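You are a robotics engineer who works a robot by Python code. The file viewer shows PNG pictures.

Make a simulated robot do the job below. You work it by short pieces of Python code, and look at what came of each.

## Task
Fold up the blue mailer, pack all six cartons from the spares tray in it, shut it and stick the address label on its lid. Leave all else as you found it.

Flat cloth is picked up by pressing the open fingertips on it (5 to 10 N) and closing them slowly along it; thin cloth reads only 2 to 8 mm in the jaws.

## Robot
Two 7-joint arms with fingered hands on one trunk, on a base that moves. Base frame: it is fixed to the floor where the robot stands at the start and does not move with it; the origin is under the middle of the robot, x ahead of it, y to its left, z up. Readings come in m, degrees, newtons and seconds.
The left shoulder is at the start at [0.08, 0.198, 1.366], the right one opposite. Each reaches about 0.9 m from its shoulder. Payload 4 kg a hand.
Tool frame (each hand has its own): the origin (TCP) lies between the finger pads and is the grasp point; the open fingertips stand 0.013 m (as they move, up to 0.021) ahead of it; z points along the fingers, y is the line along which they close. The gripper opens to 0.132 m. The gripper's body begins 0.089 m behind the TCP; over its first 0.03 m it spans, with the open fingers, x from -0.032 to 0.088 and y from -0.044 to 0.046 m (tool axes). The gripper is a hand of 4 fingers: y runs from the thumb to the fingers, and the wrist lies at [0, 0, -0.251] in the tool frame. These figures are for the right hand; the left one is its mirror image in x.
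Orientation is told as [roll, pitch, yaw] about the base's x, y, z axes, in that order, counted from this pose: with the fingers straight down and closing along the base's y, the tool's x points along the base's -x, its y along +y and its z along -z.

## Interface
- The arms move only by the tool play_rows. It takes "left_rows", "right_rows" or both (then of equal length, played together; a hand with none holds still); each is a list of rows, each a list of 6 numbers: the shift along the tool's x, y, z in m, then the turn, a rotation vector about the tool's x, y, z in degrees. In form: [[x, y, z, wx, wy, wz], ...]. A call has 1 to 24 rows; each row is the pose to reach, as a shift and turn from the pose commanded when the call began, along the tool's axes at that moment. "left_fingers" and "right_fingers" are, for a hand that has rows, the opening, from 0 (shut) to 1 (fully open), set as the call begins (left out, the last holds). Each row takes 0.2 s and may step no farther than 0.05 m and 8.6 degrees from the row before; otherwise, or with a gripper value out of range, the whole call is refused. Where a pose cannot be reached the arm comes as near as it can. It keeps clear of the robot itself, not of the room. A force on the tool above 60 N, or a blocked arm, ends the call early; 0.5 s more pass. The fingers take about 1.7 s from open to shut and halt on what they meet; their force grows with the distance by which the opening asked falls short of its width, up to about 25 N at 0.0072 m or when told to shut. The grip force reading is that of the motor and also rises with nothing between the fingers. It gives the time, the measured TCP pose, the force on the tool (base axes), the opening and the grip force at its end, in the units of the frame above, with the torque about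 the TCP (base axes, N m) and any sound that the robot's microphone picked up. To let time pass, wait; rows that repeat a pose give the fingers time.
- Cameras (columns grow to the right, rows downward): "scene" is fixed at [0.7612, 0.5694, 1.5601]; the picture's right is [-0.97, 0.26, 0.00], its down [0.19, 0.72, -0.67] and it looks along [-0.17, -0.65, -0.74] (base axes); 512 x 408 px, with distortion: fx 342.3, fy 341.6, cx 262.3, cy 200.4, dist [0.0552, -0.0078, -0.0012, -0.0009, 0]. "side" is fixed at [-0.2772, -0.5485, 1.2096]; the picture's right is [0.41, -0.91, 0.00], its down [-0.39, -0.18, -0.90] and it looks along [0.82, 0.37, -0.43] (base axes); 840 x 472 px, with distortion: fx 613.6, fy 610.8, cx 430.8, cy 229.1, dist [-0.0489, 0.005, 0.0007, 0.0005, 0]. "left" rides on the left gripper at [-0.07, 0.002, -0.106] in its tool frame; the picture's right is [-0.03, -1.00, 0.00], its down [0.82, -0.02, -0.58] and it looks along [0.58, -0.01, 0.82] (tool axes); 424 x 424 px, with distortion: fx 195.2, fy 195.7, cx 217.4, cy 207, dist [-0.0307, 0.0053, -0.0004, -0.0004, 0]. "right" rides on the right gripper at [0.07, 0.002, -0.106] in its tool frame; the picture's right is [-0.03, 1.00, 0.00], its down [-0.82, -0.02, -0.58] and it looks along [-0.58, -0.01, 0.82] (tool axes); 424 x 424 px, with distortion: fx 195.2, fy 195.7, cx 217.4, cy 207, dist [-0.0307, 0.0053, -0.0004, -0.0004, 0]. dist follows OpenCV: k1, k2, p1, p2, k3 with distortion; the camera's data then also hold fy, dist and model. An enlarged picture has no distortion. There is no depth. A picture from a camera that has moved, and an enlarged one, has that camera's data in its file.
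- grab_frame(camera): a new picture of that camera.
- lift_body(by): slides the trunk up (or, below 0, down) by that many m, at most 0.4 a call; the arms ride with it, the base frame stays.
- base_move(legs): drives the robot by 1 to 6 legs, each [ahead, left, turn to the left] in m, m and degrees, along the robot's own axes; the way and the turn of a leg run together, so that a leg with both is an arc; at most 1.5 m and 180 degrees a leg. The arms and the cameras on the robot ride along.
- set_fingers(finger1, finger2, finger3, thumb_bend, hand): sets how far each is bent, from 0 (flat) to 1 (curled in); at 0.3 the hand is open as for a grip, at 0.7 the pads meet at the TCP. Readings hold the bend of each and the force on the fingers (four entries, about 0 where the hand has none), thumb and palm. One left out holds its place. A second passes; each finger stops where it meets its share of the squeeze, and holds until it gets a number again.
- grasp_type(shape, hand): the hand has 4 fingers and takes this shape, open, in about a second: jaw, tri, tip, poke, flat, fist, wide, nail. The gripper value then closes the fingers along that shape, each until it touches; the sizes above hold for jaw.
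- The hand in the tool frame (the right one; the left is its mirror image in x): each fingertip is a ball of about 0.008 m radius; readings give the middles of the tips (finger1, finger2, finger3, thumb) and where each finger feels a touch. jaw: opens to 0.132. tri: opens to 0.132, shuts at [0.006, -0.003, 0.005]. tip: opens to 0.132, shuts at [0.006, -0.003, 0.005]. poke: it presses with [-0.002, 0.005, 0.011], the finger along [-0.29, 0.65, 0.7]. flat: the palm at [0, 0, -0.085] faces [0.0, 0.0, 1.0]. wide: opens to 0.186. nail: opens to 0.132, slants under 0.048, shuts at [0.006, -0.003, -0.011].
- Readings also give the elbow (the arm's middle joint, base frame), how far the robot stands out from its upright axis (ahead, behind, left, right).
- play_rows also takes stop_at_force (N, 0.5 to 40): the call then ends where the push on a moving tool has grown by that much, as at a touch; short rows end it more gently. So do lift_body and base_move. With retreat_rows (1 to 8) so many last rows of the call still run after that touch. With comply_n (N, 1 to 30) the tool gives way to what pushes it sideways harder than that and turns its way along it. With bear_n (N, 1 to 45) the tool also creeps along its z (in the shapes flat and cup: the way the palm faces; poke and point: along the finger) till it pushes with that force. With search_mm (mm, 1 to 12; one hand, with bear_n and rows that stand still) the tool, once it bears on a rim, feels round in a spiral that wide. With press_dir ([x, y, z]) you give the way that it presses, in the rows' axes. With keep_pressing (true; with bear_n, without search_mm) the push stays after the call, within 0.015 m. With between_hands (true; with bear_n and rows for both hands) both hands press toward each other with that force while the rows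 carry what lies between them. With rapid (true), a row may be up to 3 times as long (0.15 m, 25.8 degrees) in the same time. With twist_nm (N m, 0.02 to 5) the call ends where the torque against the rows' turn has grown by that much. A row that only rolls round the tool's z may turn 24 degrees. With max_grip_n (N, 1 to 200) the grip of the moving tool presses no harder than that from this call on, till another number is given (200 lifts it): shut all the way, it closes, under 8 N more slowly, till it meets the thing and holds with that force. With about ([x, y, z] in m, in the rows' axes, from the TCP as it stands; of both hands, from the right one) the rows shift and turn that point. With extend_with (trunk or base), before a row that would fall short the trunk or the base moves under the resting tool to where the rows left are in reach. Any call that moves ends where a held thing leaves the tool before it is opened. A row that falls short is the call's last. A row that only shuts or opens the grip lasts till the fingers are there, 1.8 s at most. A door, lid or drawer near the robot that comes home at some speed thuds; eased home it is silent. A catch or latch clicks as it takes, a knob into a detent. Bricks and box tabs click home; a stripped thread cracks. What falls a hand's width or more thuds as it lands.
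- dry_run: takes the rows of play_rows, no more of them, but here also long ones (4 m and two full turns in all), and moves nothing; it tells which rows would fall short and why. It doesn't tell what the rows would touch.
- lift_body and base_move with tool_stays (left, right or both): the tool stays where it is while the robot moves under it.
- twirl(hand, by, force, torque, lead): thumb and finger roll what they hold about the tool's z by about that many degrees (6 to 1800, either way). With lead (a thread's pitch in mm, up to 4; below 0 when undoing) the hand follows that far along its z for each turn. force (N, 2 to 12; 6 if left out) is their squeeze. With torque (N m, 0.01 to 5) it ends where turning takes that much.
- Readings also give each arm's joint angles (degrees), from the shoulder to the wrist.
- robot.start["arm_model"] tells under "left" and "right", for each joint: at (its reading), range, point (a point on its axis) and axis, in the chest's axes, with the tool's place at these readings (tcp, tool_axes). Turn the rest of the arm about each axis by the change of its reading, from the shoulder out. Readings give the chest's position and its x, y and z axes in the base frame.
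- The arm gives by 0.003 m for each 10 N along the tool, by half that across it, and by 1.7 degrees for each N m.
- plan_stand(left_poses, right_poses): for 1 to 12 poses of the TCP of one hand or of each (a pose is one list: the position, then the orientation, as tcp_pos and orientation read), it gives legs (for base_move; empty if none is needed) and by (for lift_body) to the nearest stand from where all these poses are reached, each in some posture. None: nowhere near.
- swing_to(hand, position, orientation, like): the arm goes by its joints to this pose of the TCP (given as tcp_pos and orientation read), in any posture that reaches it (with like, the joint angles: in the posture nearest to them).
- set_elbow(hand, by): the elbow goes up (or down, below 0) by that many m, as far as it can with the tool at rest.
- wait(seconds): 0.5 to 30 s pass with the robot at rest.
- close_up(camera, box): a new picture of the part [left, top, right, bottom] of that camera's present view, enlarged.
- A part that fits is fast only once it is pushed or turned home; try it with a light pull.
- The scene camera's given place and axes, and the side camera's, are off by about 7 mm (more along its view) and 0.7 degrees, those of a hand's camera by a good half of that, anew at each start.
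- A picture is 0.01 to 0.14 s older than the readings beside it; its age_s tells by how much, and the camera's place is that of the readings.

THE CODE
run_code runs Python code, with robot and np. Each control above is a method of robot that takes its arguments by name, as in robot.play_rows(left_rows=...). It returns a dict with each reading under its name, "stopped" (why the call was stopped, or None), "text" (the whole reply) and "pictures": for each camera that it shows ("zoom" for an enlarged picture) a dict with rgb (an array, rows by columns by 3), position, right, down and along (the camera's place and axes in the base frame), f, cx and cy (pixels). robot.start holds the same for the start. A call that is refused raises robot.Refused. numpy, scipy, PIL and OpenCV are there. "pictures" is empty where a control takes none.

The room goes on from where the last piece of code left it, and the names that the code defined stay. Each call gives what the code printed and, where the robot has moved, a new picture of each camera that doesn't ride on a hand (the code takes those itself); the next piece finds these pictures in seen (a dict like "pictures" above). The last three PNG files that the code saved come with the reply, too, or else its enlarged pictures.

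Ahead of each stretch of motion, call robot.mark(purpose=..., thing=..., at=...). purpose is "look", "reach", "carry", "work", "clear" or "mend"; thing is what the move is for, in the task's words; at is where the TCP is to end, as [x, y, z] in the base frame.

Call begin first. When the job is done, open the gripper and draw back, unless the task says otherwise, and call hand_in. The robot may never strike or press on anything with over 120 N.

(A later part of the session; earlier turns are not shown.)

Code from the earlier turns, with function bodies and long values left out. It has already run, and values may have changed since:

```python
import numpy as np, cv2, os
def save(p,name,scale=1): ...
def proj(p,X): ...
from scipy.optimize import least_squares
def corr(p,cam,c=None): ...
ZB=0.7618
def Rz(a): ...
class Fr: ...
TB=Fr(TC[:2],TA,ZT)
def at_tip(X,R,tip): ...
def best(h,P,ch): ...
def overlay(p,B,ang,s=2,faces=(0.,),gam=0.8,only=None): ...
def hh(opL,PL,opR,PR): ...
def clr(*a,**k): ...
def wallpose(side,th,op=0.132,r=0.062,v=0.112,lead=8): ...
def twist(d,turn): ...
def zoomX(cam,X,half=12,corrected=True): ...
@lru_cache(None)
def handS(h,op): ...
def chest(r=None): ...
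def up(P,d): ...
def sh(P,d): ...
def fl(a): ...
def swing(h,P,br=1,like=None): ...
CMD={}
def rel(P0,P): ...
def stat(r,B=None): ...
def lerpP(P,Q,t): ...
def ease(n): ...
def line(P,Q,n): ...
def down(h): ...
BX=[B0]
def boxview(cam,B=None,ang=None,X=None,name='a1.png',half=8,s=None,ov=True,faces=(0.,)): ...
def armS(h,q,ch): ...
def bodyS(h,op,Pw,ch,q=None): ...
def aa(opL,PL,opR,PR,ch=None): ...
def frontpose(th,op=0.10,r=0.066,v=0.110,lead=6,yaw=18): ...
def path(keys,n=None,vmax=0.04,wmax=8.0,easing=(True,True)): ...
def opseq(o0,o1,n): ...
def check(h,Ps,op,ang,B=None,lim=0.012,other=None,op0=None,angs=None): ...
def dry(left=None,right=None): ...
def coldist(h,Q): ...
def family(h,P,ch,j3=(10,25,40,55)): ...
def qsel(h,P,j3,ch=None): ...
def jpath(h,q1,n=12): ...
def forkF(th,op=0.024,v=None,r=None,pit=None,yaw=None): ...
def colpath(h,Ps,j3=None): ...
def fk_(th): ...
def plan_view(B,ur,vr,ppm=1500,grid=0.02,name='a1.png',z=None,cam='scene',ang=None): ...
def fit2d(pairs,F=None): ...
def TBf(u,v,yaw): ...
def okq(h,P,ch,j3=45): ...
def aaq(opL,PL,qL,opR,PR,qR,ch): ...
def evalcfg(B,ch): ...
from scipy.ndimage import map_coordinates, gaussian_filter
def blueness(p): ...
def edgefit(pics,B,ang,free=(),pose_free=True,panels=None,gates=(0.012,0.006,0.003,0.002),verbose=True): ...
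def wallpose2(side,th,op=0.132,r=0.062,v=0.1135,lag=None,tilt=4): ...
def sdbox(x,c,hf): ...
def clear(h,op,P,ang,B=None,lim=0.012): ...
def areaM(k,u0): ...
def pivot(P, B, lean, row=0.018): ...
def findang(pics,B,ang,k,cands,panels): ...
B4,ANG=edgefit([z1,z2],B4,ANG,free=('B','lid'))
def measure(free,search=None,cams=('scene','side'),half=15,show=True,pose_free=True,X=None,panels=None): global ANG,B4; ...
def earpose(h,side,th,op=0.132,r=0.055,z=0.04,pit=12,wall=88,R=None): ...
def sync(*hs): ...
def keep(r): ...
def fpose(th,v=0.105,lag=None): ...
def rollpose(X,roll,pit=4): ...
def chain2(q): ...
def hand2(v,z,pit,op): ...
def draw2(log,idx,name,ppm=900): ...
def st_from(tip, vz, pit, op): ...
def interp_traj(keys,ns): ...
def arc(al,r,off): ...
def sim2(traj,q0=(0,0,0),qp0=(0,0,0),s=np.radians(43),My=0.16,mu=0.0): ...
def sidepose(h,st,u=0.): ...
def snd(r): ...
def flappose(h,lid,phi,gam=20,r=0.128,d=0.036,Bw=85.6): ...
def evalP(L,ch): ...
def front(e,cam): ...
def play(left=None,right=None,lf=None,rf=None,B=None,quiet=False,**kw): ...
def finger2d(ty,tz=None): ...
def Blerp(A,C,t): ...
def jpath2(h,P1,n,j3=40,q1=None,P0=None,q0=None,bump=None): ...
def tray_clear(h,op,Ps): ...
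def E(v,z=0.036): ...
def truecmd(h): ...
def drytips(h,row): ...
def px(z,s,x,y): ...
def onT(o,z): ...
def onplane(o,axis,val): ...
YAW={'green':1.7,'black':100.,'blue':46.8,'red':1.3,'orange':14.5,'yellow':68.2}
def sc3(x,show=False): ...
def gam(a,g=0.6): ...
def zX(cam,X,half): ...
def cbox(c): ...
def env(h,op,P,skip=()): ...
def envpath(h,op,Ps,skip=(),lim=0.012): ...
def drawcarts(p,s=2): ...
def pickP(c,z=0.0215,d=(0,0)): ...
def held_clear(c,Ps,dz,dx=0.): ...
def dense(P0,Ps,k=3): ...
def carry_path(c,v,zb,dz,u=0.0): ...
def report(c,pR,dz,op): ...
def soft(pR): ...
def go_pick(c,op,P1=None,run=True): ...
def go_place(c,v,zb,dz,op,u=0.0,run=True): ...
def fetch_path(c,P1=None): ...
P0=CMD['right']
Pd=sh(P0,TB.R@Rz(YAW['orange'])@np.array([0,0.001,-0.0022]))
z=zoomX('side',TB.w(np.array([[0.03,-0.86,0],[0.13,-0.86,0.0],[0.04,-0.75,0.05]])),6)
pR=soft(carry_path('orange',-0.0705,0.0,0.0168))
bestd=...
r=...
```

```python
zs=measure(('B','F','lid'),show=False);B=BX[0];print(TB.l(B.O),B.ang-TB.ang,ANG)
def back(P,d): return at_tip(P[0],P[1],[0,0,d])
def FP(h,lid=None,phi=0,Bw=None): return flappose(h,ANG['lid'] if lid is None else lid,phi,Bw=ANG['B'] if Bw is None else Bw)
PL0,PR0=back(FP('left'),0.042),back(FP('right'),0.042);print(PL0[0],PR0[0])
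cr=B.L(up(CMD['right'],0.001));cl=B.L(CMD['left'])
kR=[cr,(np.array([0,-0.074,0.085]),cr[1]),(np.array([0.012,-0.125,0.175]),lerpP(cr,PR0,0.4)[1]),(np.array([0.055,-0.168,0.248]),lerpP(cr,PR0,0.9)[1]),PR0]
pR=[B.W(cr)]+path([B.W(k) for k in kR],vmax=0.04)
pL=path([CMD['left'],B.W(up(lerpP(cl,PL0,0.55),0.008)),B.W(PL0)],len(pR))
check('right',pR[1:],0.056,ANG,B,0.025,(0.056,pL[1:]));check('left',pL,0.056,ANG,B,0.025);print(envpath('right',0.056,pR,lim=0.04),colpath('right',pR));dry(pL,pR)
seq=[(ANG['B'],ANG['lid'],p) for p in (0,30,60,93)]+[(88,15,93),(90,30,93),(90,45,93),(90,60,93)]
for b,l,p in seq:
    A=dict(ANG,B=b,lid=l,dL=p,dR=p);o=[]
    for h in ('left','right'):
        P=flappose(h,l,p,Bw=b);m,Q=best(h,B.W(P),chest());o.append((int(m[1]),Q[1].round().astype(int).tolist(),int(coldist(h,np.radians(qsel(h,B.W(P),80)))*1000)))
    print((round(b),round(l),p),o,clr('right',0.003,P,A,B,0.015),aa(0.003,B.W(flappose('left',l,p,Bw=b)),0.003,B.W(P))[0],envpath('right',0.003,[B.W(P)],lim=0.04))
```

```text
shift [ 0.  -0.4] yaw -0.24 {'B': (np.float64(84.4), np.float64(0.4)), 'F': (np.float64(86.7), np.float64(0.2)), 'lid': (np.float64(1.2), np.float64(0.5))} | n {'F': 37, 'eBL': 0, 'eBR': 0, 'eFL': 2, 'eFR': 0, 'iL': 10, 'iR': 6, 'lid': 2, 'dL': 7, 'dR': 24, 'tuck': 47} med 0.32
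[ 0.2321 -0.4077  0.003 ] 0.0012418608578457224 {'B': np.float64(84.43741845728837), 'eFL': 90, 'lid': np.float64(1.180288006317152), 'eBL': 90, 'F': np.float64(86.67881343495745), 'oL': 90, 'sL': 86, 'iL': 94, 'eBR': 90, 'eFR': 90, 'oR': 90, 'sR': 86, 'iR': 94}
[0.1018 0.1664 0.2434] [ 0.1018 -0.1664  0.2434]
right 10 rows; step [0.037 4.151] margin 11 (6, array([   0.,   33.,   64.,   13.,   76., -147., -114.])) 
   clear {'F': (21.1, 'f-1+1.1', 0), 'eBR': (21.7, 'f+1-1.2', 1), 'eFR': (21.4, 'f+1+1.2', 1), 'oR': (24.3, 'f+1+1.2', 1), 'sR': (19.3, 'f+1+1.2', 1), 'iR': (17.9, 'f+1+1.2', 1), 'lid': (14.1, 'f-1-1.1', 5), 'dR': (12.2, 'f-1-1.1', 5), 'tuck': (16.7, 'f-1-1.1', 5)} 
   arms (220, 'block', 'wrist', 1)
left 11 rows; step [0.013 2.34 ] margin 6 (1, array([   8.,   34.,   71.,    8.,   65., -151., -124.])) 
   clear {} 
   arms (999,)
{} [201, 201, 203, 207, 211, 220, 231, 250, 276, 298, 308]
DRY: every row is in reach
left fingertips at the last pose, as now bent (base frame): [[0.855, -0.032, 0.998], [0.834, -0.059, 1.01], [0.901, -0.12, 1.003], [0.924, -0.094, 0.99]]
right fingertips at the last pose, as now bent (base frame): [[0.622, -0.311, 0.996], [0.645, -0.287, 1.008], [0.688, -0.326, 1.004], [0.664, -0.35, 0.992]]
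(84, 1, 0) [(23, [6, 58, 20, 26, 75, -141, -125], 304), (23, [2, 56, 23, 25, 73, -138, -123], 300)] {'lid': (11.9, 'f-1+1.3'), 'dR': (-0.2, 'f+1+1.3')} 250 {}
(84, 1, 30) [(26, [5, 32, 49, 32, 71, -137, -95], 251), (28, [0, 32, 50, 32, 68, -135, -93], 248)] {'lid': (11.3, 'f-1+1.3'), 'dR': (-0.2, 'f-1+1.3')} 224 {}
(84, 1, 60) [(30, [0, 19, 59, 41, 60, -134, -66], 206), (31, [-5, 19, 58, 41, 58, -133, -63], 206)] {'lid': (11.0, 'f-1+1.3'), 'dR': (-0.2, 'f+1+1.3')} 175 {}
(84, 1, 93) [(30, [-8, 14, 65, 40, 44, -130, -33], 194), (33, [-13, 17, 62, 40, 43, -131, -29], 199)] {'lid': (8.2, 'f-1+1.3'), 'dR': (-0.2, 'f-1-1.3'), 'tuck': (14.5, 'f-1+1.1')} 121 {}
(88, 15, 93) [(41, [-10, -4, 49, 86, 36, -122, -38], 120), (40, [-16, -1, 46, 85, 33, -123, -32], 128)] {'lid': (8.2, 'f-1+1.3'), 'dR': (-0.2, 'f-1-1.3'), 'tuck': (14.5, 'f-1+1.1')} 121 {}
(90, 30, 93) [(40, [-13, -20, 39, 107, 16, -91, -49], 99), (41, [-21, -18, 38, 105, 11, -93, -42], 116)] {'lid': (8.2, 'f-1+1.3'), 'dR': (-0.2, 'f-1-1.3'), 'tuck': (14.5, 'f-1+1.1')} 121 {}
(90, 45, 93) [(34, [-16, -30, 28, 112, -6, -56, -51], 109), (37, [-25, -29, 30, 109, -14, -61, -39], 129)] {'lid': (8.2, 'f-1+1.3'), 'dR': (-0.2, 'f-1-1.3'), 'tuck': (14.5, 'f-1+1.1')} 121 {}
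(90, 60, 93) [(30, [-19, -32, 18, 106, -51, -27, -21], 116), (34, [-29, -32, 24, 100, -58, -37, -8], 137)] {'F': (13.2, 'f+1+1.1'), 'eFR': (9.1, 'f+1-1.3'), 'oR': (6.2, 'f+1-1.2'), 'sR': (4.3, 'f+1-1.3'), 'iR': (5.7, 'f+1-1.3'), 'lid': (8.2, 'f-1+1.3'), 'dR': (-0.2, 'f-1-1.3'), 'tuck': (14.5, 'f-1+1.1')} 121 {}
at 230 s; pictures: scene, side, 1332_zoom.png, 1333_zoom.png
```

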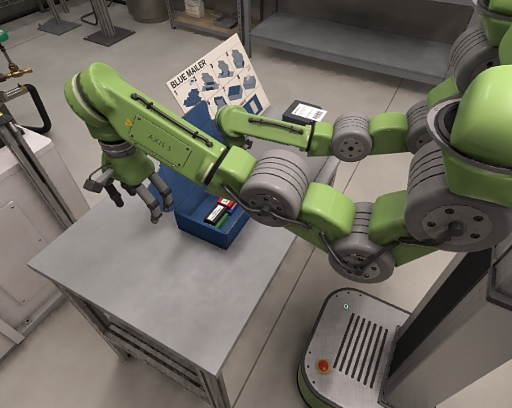

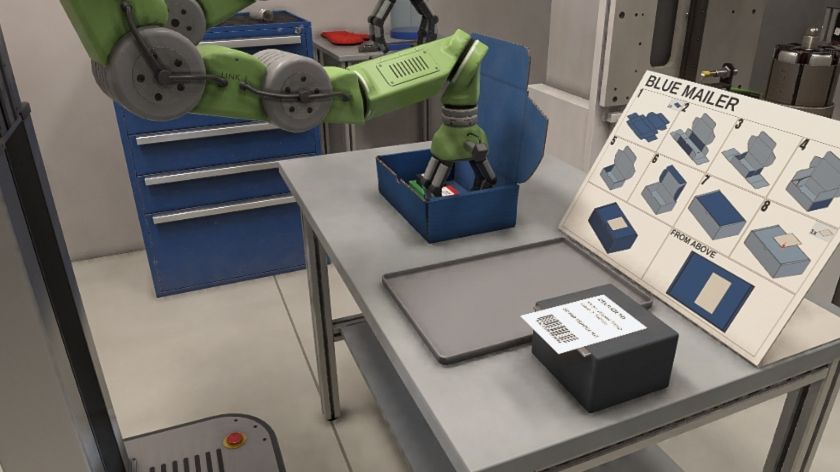

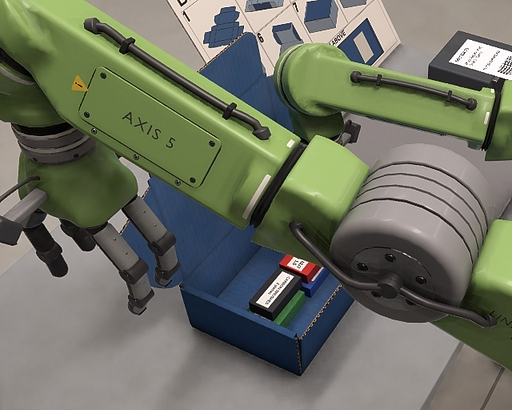

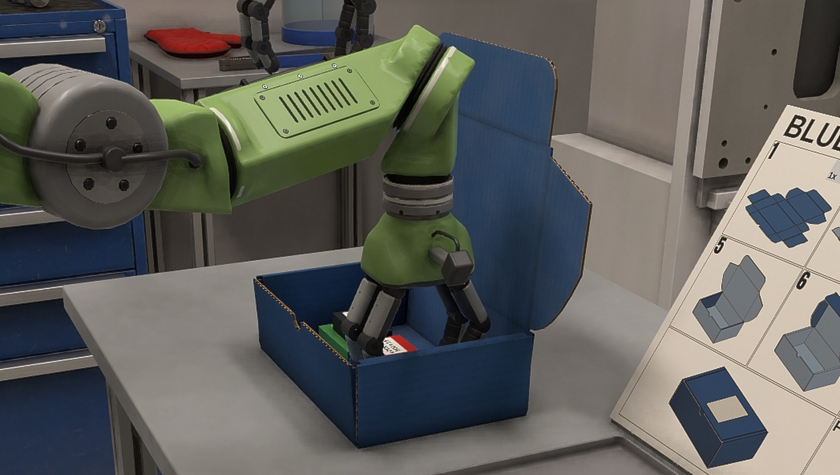

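```python
robot.mark(purpose='reach',thing="dust flaps of the blue mailer's lid",at=fl(pR[-1][0]))
r=play(pL,pR,lf=0.056,rf=0.056)
zs=measure(('B','F','lid'));B=BX[0]
T=[]
for h in ('left','right'):
    p=corr(robot.grab_frame(camera=h)['pictures'][h],h);T.append(overlay(p,B,ANG,1.7))
save(np.hstack(T),'r.png')
```

```text
L [102.1 165.  242.5] z [-0.07 -0.34 -0.94] F [-0.2 -0.6 -0.2] M [ 0.01 -0.01 -0.02] op 0.0563 grip 0.1 ff [0.1, 0.0, 0.0, 0.0, 0.0, 0.0] q [   7   62   28   14   74 -140 -127]
R [ 101.5 -166.9  242.7] z [-0.07  0.33 -0.94] F [ 0.4  0.5 -0.6] M [ 0.01 -0.01  0.01] op 0.0558 grip 0.0 ff [0.0, 0.0, 0.0, 0.1, 0.1, 0.1] q [   3   58   33   13   73 -138 -124]
t 233.8 chest z 1.2539
shift [ 0.6 -0.6] yaw 0.22 {'B': (np.float64(85.7), np.float64(0.3)), 'F': (np.float64(86.2), np.float64(0.2)), 'lid': (np.float64(-0.1), np.float64(0.3))} | n {'F': 38, 'eBL': 0, 'eBR': 0, 'eFL': 1, 'eFR': 0, 'iL': 10, 'iR': 4, 'lid': 2, 'dL': 34, 'dR': 22, 'tuck': 45} med 0.4
at 234 s; pictures: scene, side, a1.png, a2.png, r.png
```

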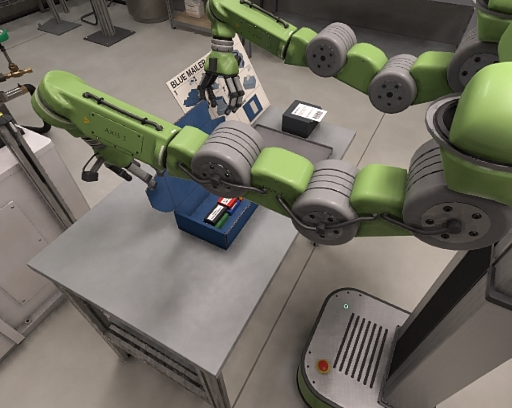

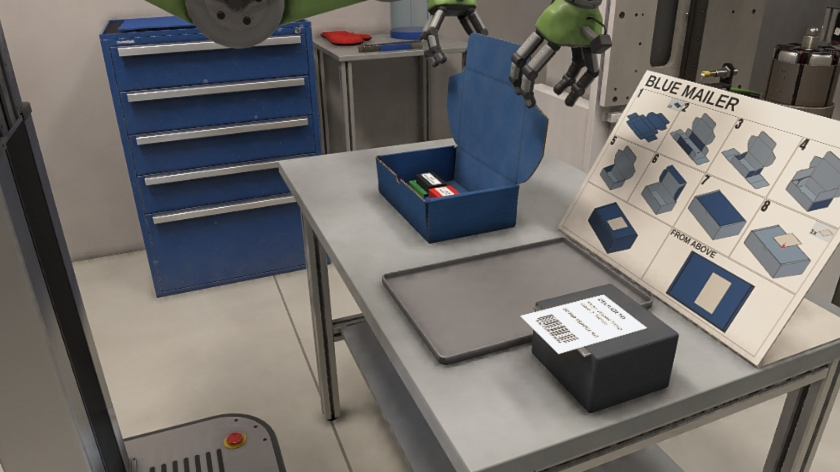

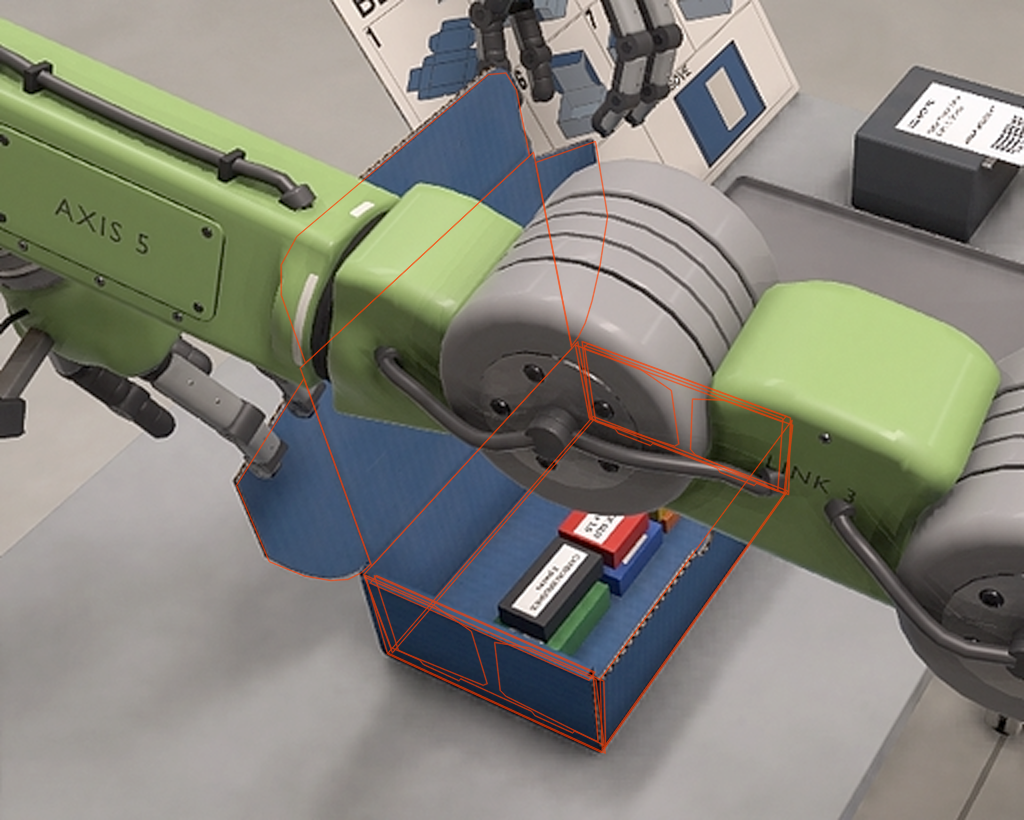

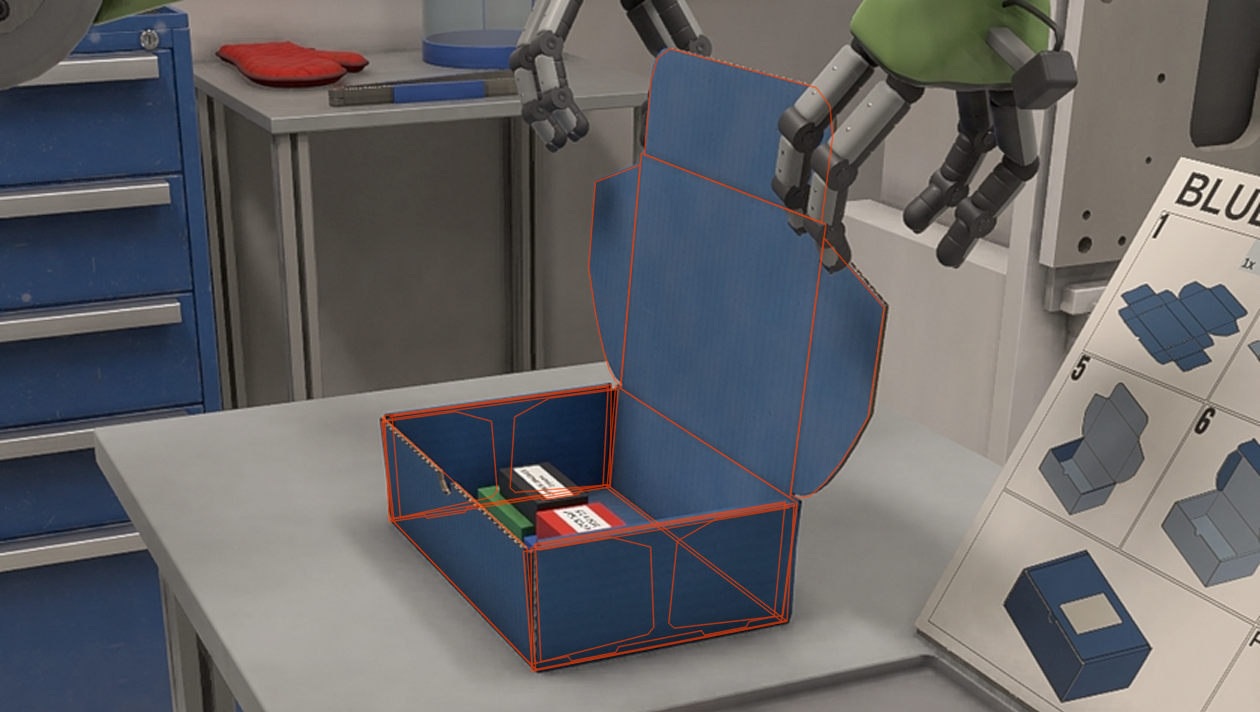

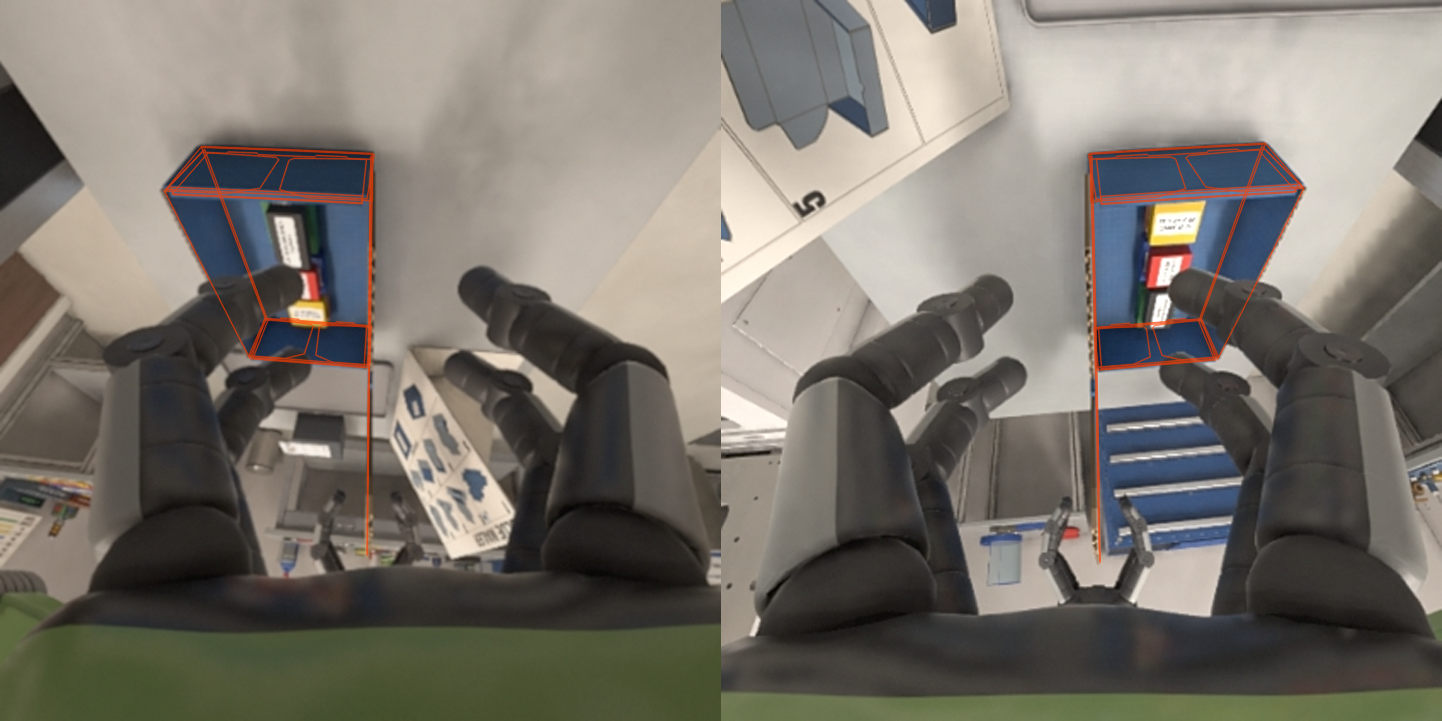

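```python
B0_,L0_=ANG['B'],ANG['lid']
def lidseq(seq,dz=-0.0005): return [[B.W(up(flappose(h,l,p,Bw=b),dz)) for b,l,p in seq] for h in ('left','right')]
sF=[(B0_,L0_,p) for p in (3,9,17,25,33,41,49,57,65,73,81,87,91,93)]
sT=[(float(np.interp(l,[0,25],[B0_,90])),l,93) for l in (2,7,13.5,20,27.5,35,43,50,55,58)]
fL,fR=lidseq(sF);tL,tR=lidseq(sT)
dry((fL+tL),(fR+tR))
pL=[lerpP(CMD['left'],B.W(FP('left')),t) for t in (0.4,0.85,1,1,1)];pR=[lerpP(CMD['right'],B.W(FP('right')),t) for t in (0.4,0.85,1,1,1)]
robot.mark(purpose='reach',thing="dust flaps of the blue mailer's lid",at=fl(pR[-1][0]))
r=play(pL,pR,lf=0,rf=0,max_grip_n=200)
for h in ('left','right'): print(h,r[h+'_touch'],r[h+'_fingertips'])
zs=measure(('B','F','lid'));B=BX[0]
```

```text
DRY: every row is in reach
left fingertips at the last pose, as now bent (base frame): [[0.709, -0.041, 0.856], [0.716, -0.045, 0.891], [0.763, 0.009, 0.888], [0.756, 0.013, 0.852]]
right fingertips at the last pose, as now bent (base frame): [[0.606, -0.154, 0.856], [0.61, -0.16, 0.891], [0.561, -0.211, 0.888], [0.556, -0.205, 0.853]]
L [ 98.5 152.4 204.5] z [-0.08 -0.34 -0.94] F [-0.1 -0.1  0.6] M [-0.   -0.06 -0.04] op 0.0002 grip 0.1 ff [0.3, 1.3, 0.1, 0.0, 1.0, 0.1] q [   6   56   28   18   72 -137 -128]
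R [  98.3 -153.2  205. ] z [-0.07  0.35 -0.94] F [ 1.1 -0.2  0.1] M [ 0.04 -0.01 -0.05] op 0.0017 grip 0.0 ff [0.9, 1.1, 1.8, 0.1, 0.4, 0.0] q [   2   55   30   17   70 -134 -127]
t 236.1 chest z 1.2539
left [[-0.0177, 0.0023, 0.0054], [0.0182, 0.0021, 0.0064], None, [-0.0194, -0.0009, 0.0066]] [[-0.0181, 0.0085, 0.0063], [0.0185, 0.0093, 0.0062], [0.0184, -0.0094, 0.0057], [-0.0187, -0.0086, 0.0054]]
right [[0.0177, 0.0001, 0.005], [-0.0174, 0.0008, 0.0055], [-0.0183, -0.0012, 0.0057], [0.0176, -0.003, 0.0051]] [[0.0169, 0.008, 0.0055], [-0.0178, 0.0084, 0.0059], [-0.0179, -0.0088, 0.0058], [0.0182, -0.0103, 0.0056]]
shift [ 0.6 -0.4] yaw -0.0 {'B': (np.float64(86.1), np.float64(0.3)), 'F': (np.float64(85.9), np.float64(0.3)), 'lid': (np.float64(-0.9), np.float64(0.4))} | n {'F': 39, 'eBL': 0, 'eBR': 0, 'eFL': 1, 'eFR': 0, 'iL': 10, 'iR': 1, 'lid': 1, 'dL': 32, 'dR': 20, 'tuck': 47} med 0.39
at 236 s; pictures: scene, side, a1.png, a2.png
```

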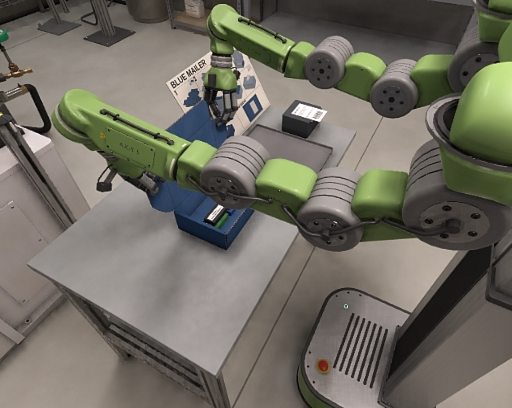

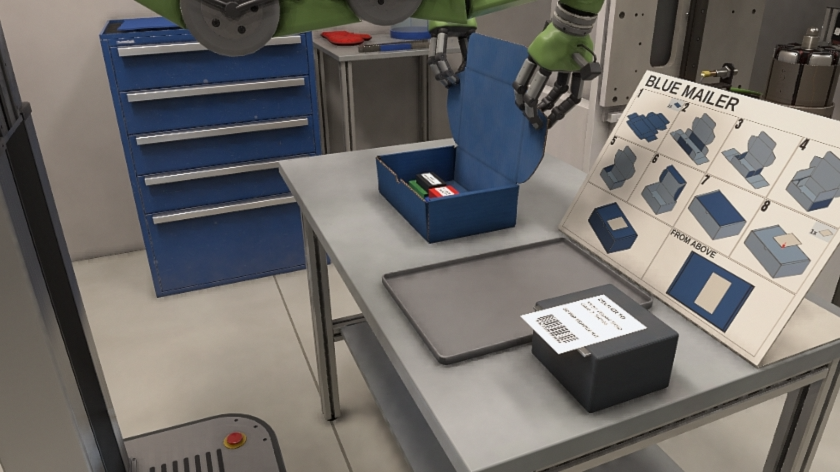

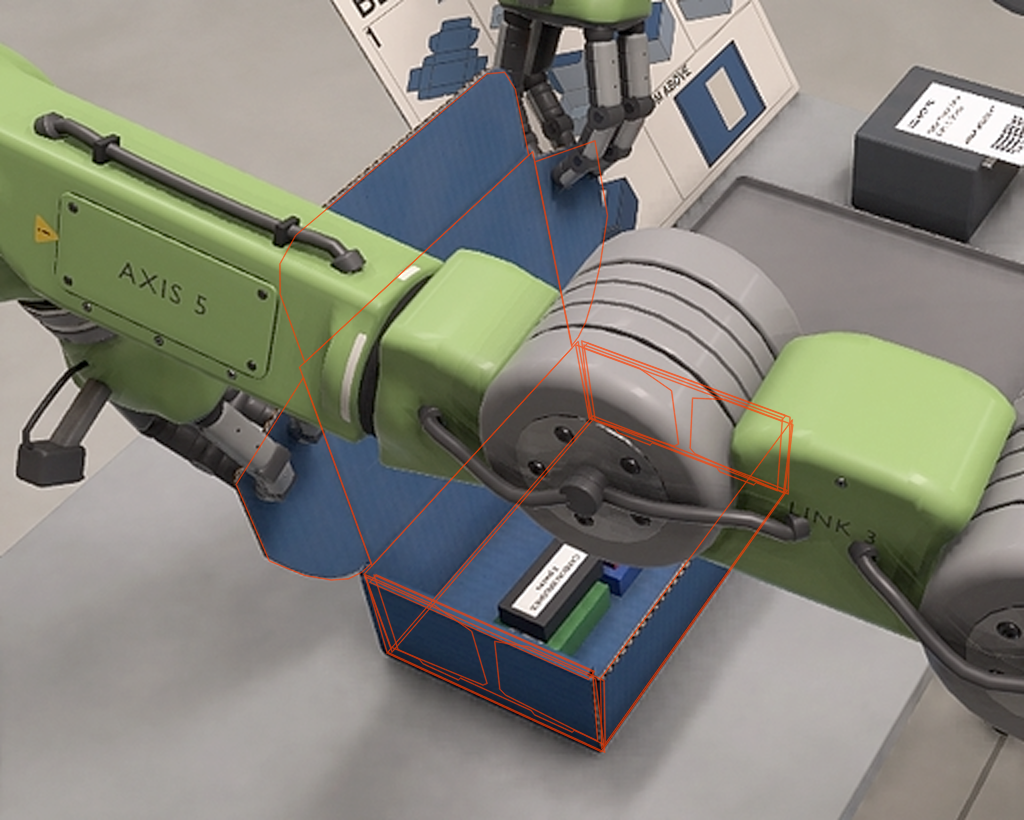

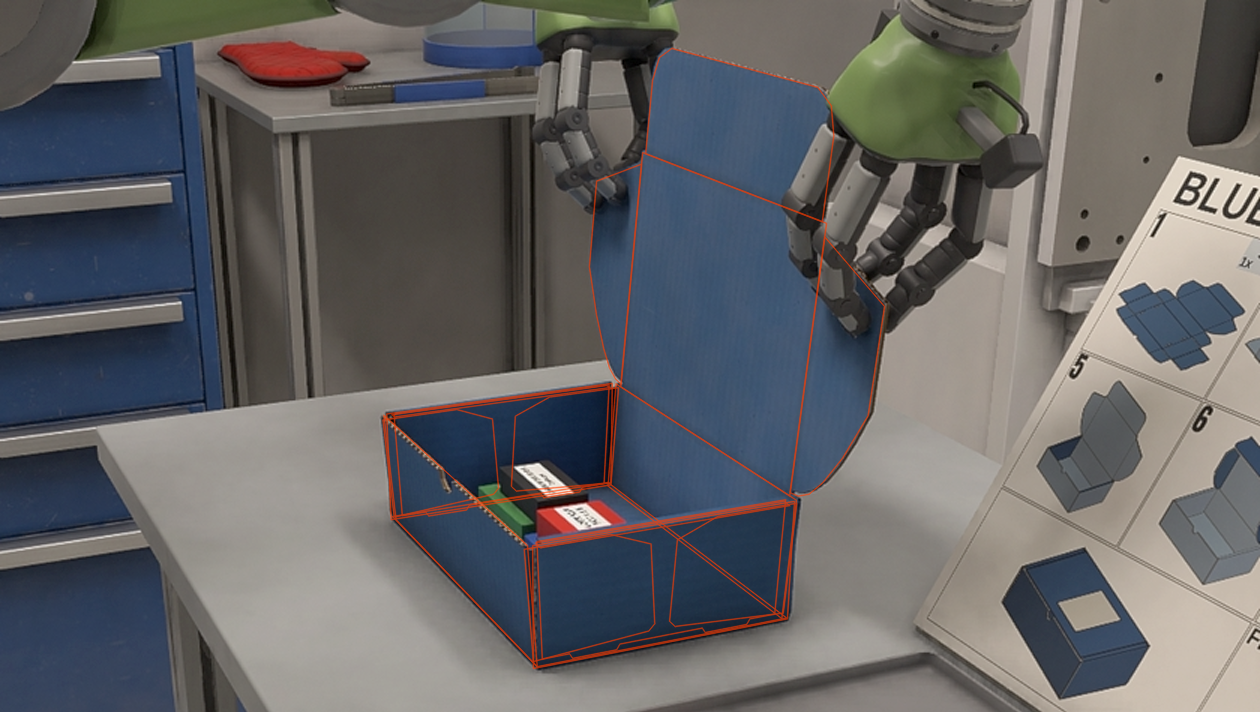

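```python
r=play([CMD['left']],[CMD['right']],lf=0,rf=0)
for h in ('left','right'): print(h,r[h+'_touch'],r[h+'_fingertips'],r[h+'_bend'])
```

```text
L [ 98.  152.  204.1] z [-0.08 -0.34 -0.94] F [-1. -1.  1.] M [ 0.01  0.01 -0.05] op 0.0002 grip 24.7 ff [22.3, 23.1, 20.5, 0.0, 23.6, 0.0] q [   6   55   28   18   72 -137 -128]
R [  97.  -152.3  203.8] z [-0.07  0.35 -0.94] F [ 0.6  1.9 -0.5] M [ 0.02  0.04 -0.05] op 0.0006 grip 25.0 ff [22.8, 21.7, 23.0, 0.1, 22.3, 0.0] q [   2   55   30   17   70 -134 -127]
t 237.2 chest z 1.2539
left [[-0.0185, 0.0015, 0.0037], [0.0178, 0.0021, 0.0046], [0.0185, -0.0008, 0.0048], [-0.0192, -0.0014, 0.0038]] [[-0.0179, 0.0059, 0.0045], [0.0182, 0.0061, 0.0059], [0.0174, -0.0063, 0.0038], [-0.0187, -0.0054, 0.0047]] [0.71, 0.71, 0.71, 0.71]
right [[0.018, -0.0005, 0.0046], [-0.0183, 0.001, 0.005], [-0.0186, -0.0017, 0.0054], [0.0183, -0.0036, 0.0041]] [[0.0181, 0.0048, 0.0056], [-0.0177, 0.0056, 0.0052], [-0.0175, -0.0069, 0.0048], [0.0181, -0.007, 0.0044]] [0.71, 0.71, 0.7, 0.69]
at 237 s; pictures: scene, side
```

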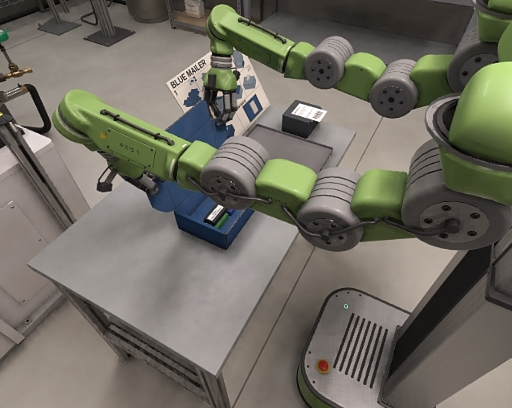

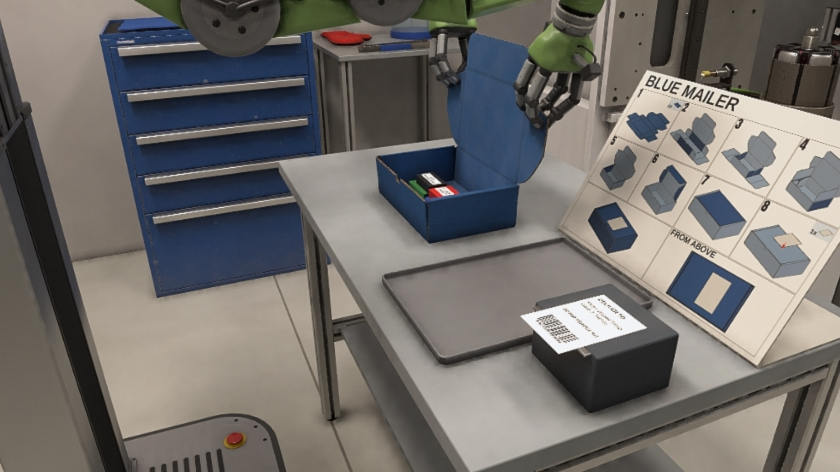

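```python
robot.mark(purpose='work',thing="blue mailer: fold the lid's dust flaps in",at=fl(fR[-1][0]))
r=play(fL,fR)
for h in ('left','right'): print(h,r[h+'_touch'])
ANG.update(dL=88,dR=88)
zs=measure(('B','F','lid','dL','dR'),{'dL':(70,100,['dL']),'dR':(70,100,['dR'])});B=BX[0]
T=[]
for h in ('left','right'):
    p=corr(robot.grab_frame(camera=h)['pictures'][h],h);T.append(overlay(p,B,ANG,1.7))
save(np.hstack(T),'r.png')
```

```text
L [ 59.7 113.4 206.2] z [ 0.27  0.02 -0.96] F [-0.7 -1.  -0.4] M [ 0.    0.1  -0.14] op 0.0002 grip 24.5 ff [22.5, 24.6, 21.1, 0.0, 25.1, 0.0] q [  -8   12   75   28   40 -124  -37]
R [  59.3 -113.5  205.7] z [ 0.26 -0.02 -0.96] F [-0.3  1.9 -1.3] M [0.03 0.04 0.17] op 0.001 grip 24.2 ff [23.2, 25.7, 23.0, 0.1, 24.8, 0.0] q [ -13   14   73   28   39 -124  -33]
t 241.3 chest z 1.2515
left [[-0.0179, 0.0027, 0.0037], [0.0184, 0.0012, 0.0045], [0.0176, -0.0008, 0.004], [-0.0188, -0.0008, 0.0036]]
right [[0.0185, 0.0001, 0.0038], [-0.0189, 0.0017, 0.0055], [-0.0188, -0.0023, 0.0053], [0.0196, -0.0029, 0.0034]]
shift [11.2  3.6] yaw -0.46 {'B': (np.float64(95.1), np.float64(0.4)), 'F': (np.float64(77.7), np.float64(0.2)), 'lid': (np.float64(-10.4), np.float64(0.6)), 'dL': (np.float64(95.8), np.float64(0.3)), 'dR': (np.float64(88.4), np.float64(0.6))} | n {'F': 45, 'eBL': 0, 'eBR': 1, 'eFL': 2, 'eFR': 3, 'iL': 9, 'iR': 9, 'lid': 0, 'dL': 27, 'dR': 9, 'tuck': 9} med 0.26
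at 241 s; pictures: scene, side, a1.png, a2.png, r.png
```

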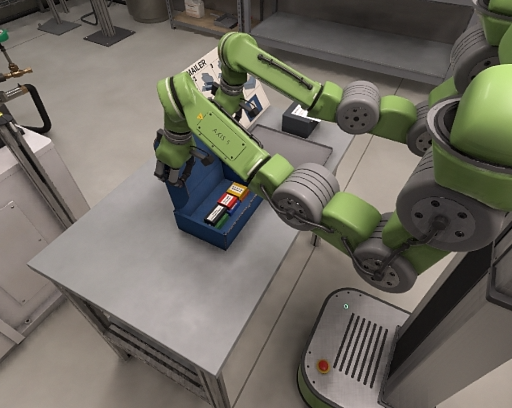

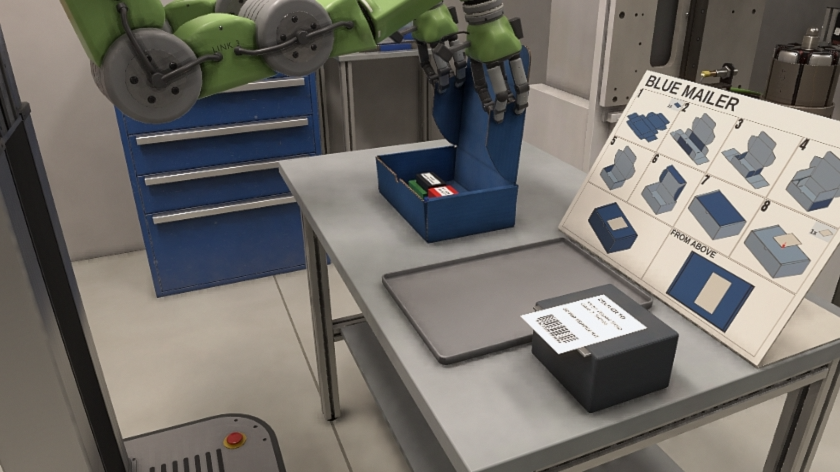

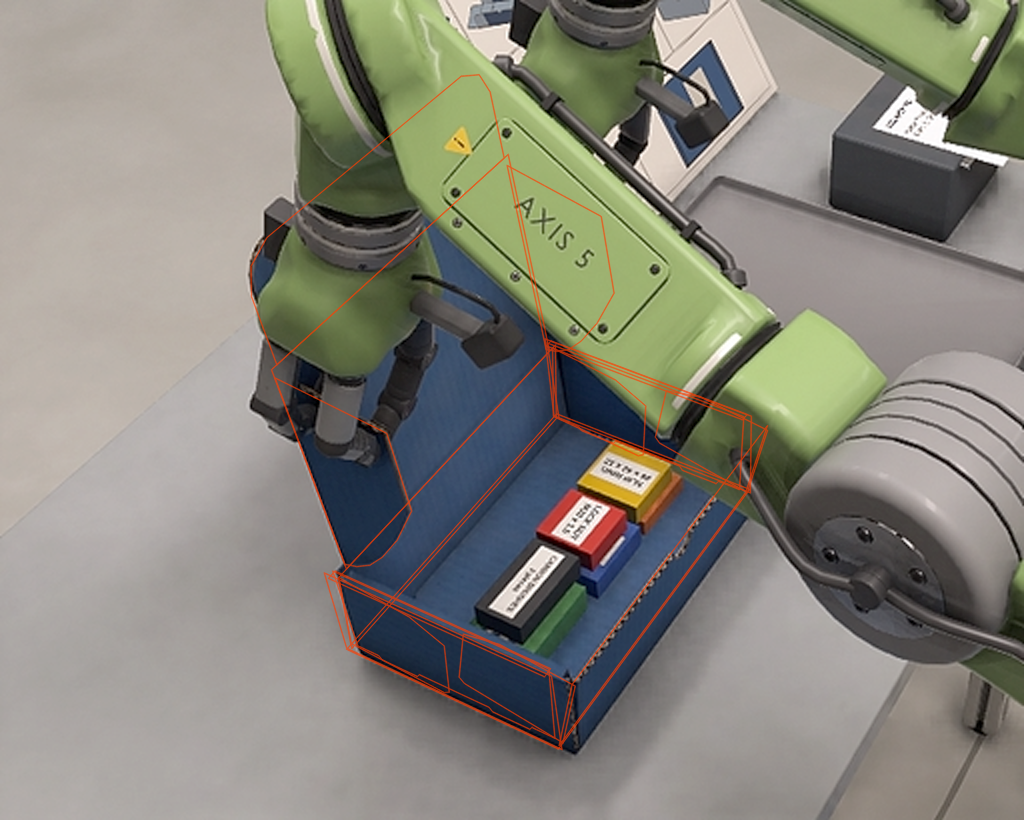

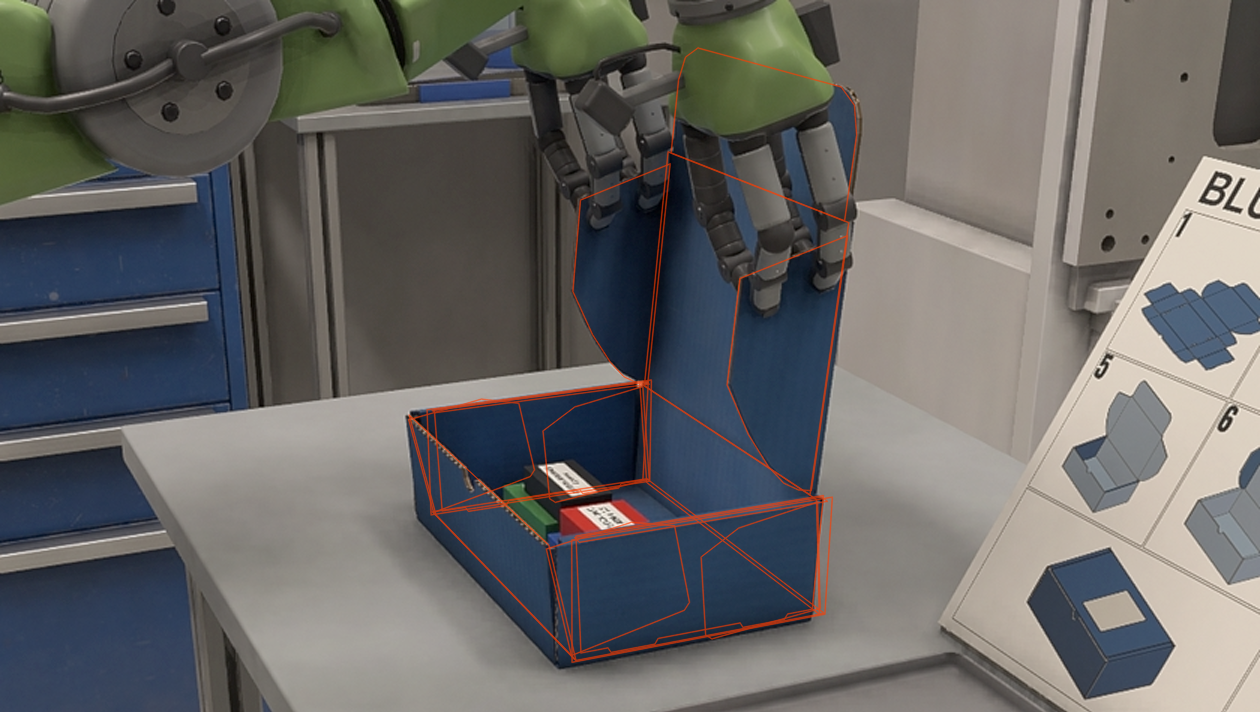

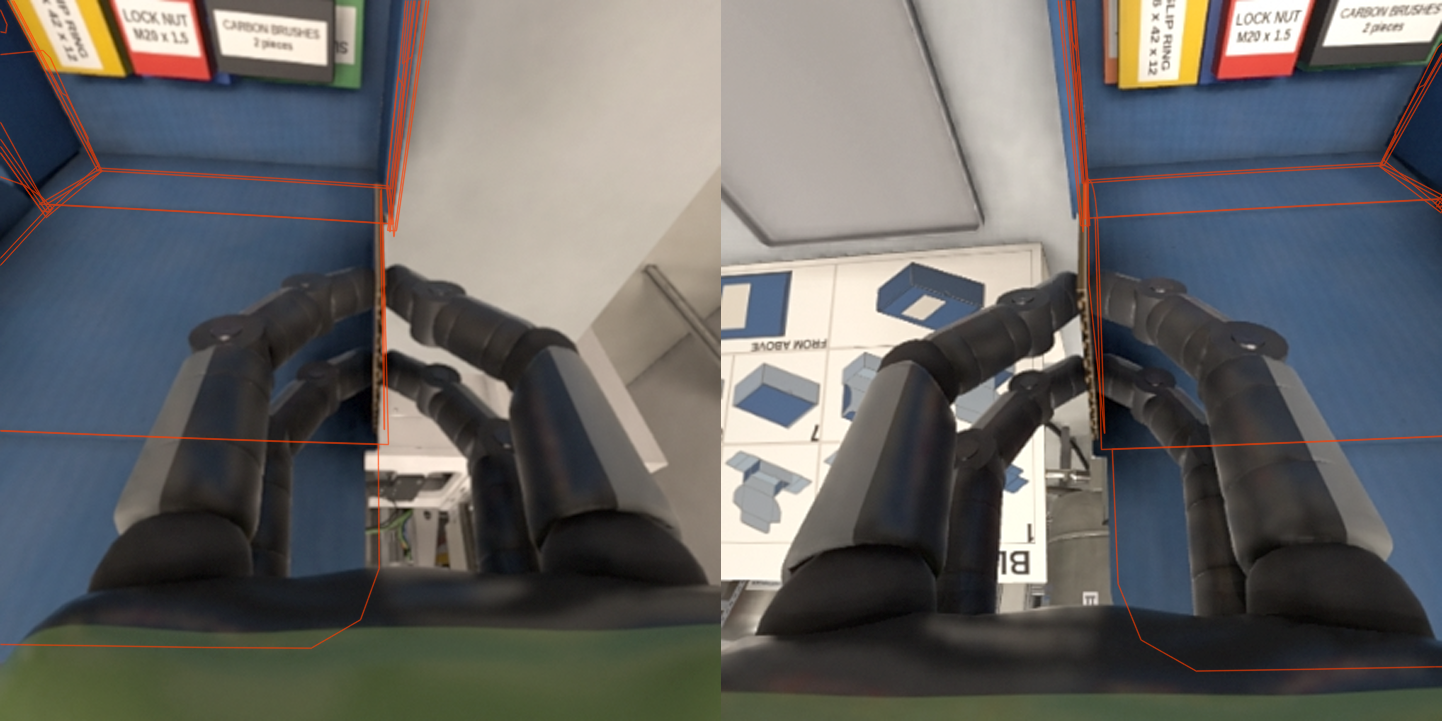

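```python
def basefit(pics,B,gates=(0.008,0.004,0.002)):
    E=[[-0.0826,v,-1,0] for v in np.linspace(-0.115,0.115,30)]+[[u,s*0.1268,0,s] for s in (1,-1) for u in np.linspace(-0.075,0.075,20)];E=np.array(E);x=np.zeros(3)
    mk=lambda x:Fr(B.O[:2]+x[:2],B.ang+np.degrees(x[2]))
    def P_(x,off=0):
        F=mk(x);F.O[2]=ZB;return F.w(np.c_[E[:,:2]+off*E[:,2:],np.full(len(E),-0.0026)])
    for g in gates:
        M=[]
        for p in pics:
            X=P_(x);q=proj(p,X);vis=((B.l(p['position'])[:2]-E[:,:2])*E[:,2:]).sum(1)>0.02
            tq=proj(p,X+np.c_[-E[:,3],E[:,2],np.zeros(len(E))]@B.R.T*0.001)-q;nq=np.c_[tq[:,1],-tq[:,0]];nq/=np.linalg.norm(nq,axis=1)[:,None];nq*=np.sign(((proj(p,P_(x,0.001))-q)*nq).sum(1))[:,None]
            sc=p['f']/((X-p['position'])@p['along']);S=np.linspace(-1,1,81)[None]*np.maximum(g*sc,3)[:,None];Q=q[:,None]+S[...,None]*nq[:,None]
            b=map_coordinates(blueness(p),[Q[...,1],Q[...,0]],order=1,cval=np.nan);cr=(b[:,:-1]>0.5)&(b[:,1:]<=0.5);ok=(cr.sum(1)==1)&np.isfinite(b).all(1)&vis;i=cr.argmax(1);ii=np.arange(len(i))
            M.append((p,ok,q+S[ii,i][:,None]*nq,nq,sc))
        f=lambda x:np.concatenate([(((proj(p,P_(x))-tq)*nq).sum(1)/sc)[ok]/0.0006 for p,ok,tq,nq,sc in M]+[x/0.02])
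        x=least_squares(f,x,loss='cauchy',f_scale=2,x_scale=0.01).x
    F=mk(x);F.O[2]=ZB;print('base',(TB.l(F.O)[:2]*1000).round(1),'yaw',round(F.ang-TB.ang,2),'n',[int(m[1].sum()) for m in M],'med',np.median(np.abs(f(x))*0.6).round(2));return F
def meas2(free,search=None,show=True,panels=None,cams=('scene','side')):
    global ANG,B
    zs=[boxview(c,half=15,name='tmp.png') for c in cams];BX[0]=B=basefit(zs,BX[0]);os.remove('tmp.png')
    for k,(lo,hi,pan) in (search or {}).items(): ANG[k]=findang(zs,B,ANG,k,np.arange(lo,hi,1.),pan)
    if free: _,ANG=edgefit(zs,B,ANG,free=free,pose_free=False,panels=panels or ['F','dL','dR','tuck','lid'])
    if show:
        for i,z in enumerate(zs): save(overlay(z,B,ANG,z['s']),'a%d.png'%(i+1))
    return zs
Bold=TBf(0.2327,-0.4083,0.22);Bold.O[2]=ZB;BX[0]=Bold
ANG.update(B=86,F=86,lid=0,dL=92,dR=92)
zs=meas2(('B','F','lid','dL','dR'))
```

```text
base [ 234.5 -408.2] yaw -0.16 n [48, 50] med 0.26
shift [0. 0.] yaw 0.0 {'B': (np.float64(86.8), np.float64(0.4)), 'F': (np.float64(84.6), np.float64(0.1)), 'lid': (np.float64(-1.7), np.float64(0.6)), 'dL': (np.float64(93.0), np.float64(0.2)), 'dR': (np.float64(91.4), np.float64(0.5))} | n {'F': 41, 'dL': 28, 'dR': 9, 'tuck': 9, 'lid': 0} med 0.47
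at 241 s; pictures: a1.png, a2.png
```

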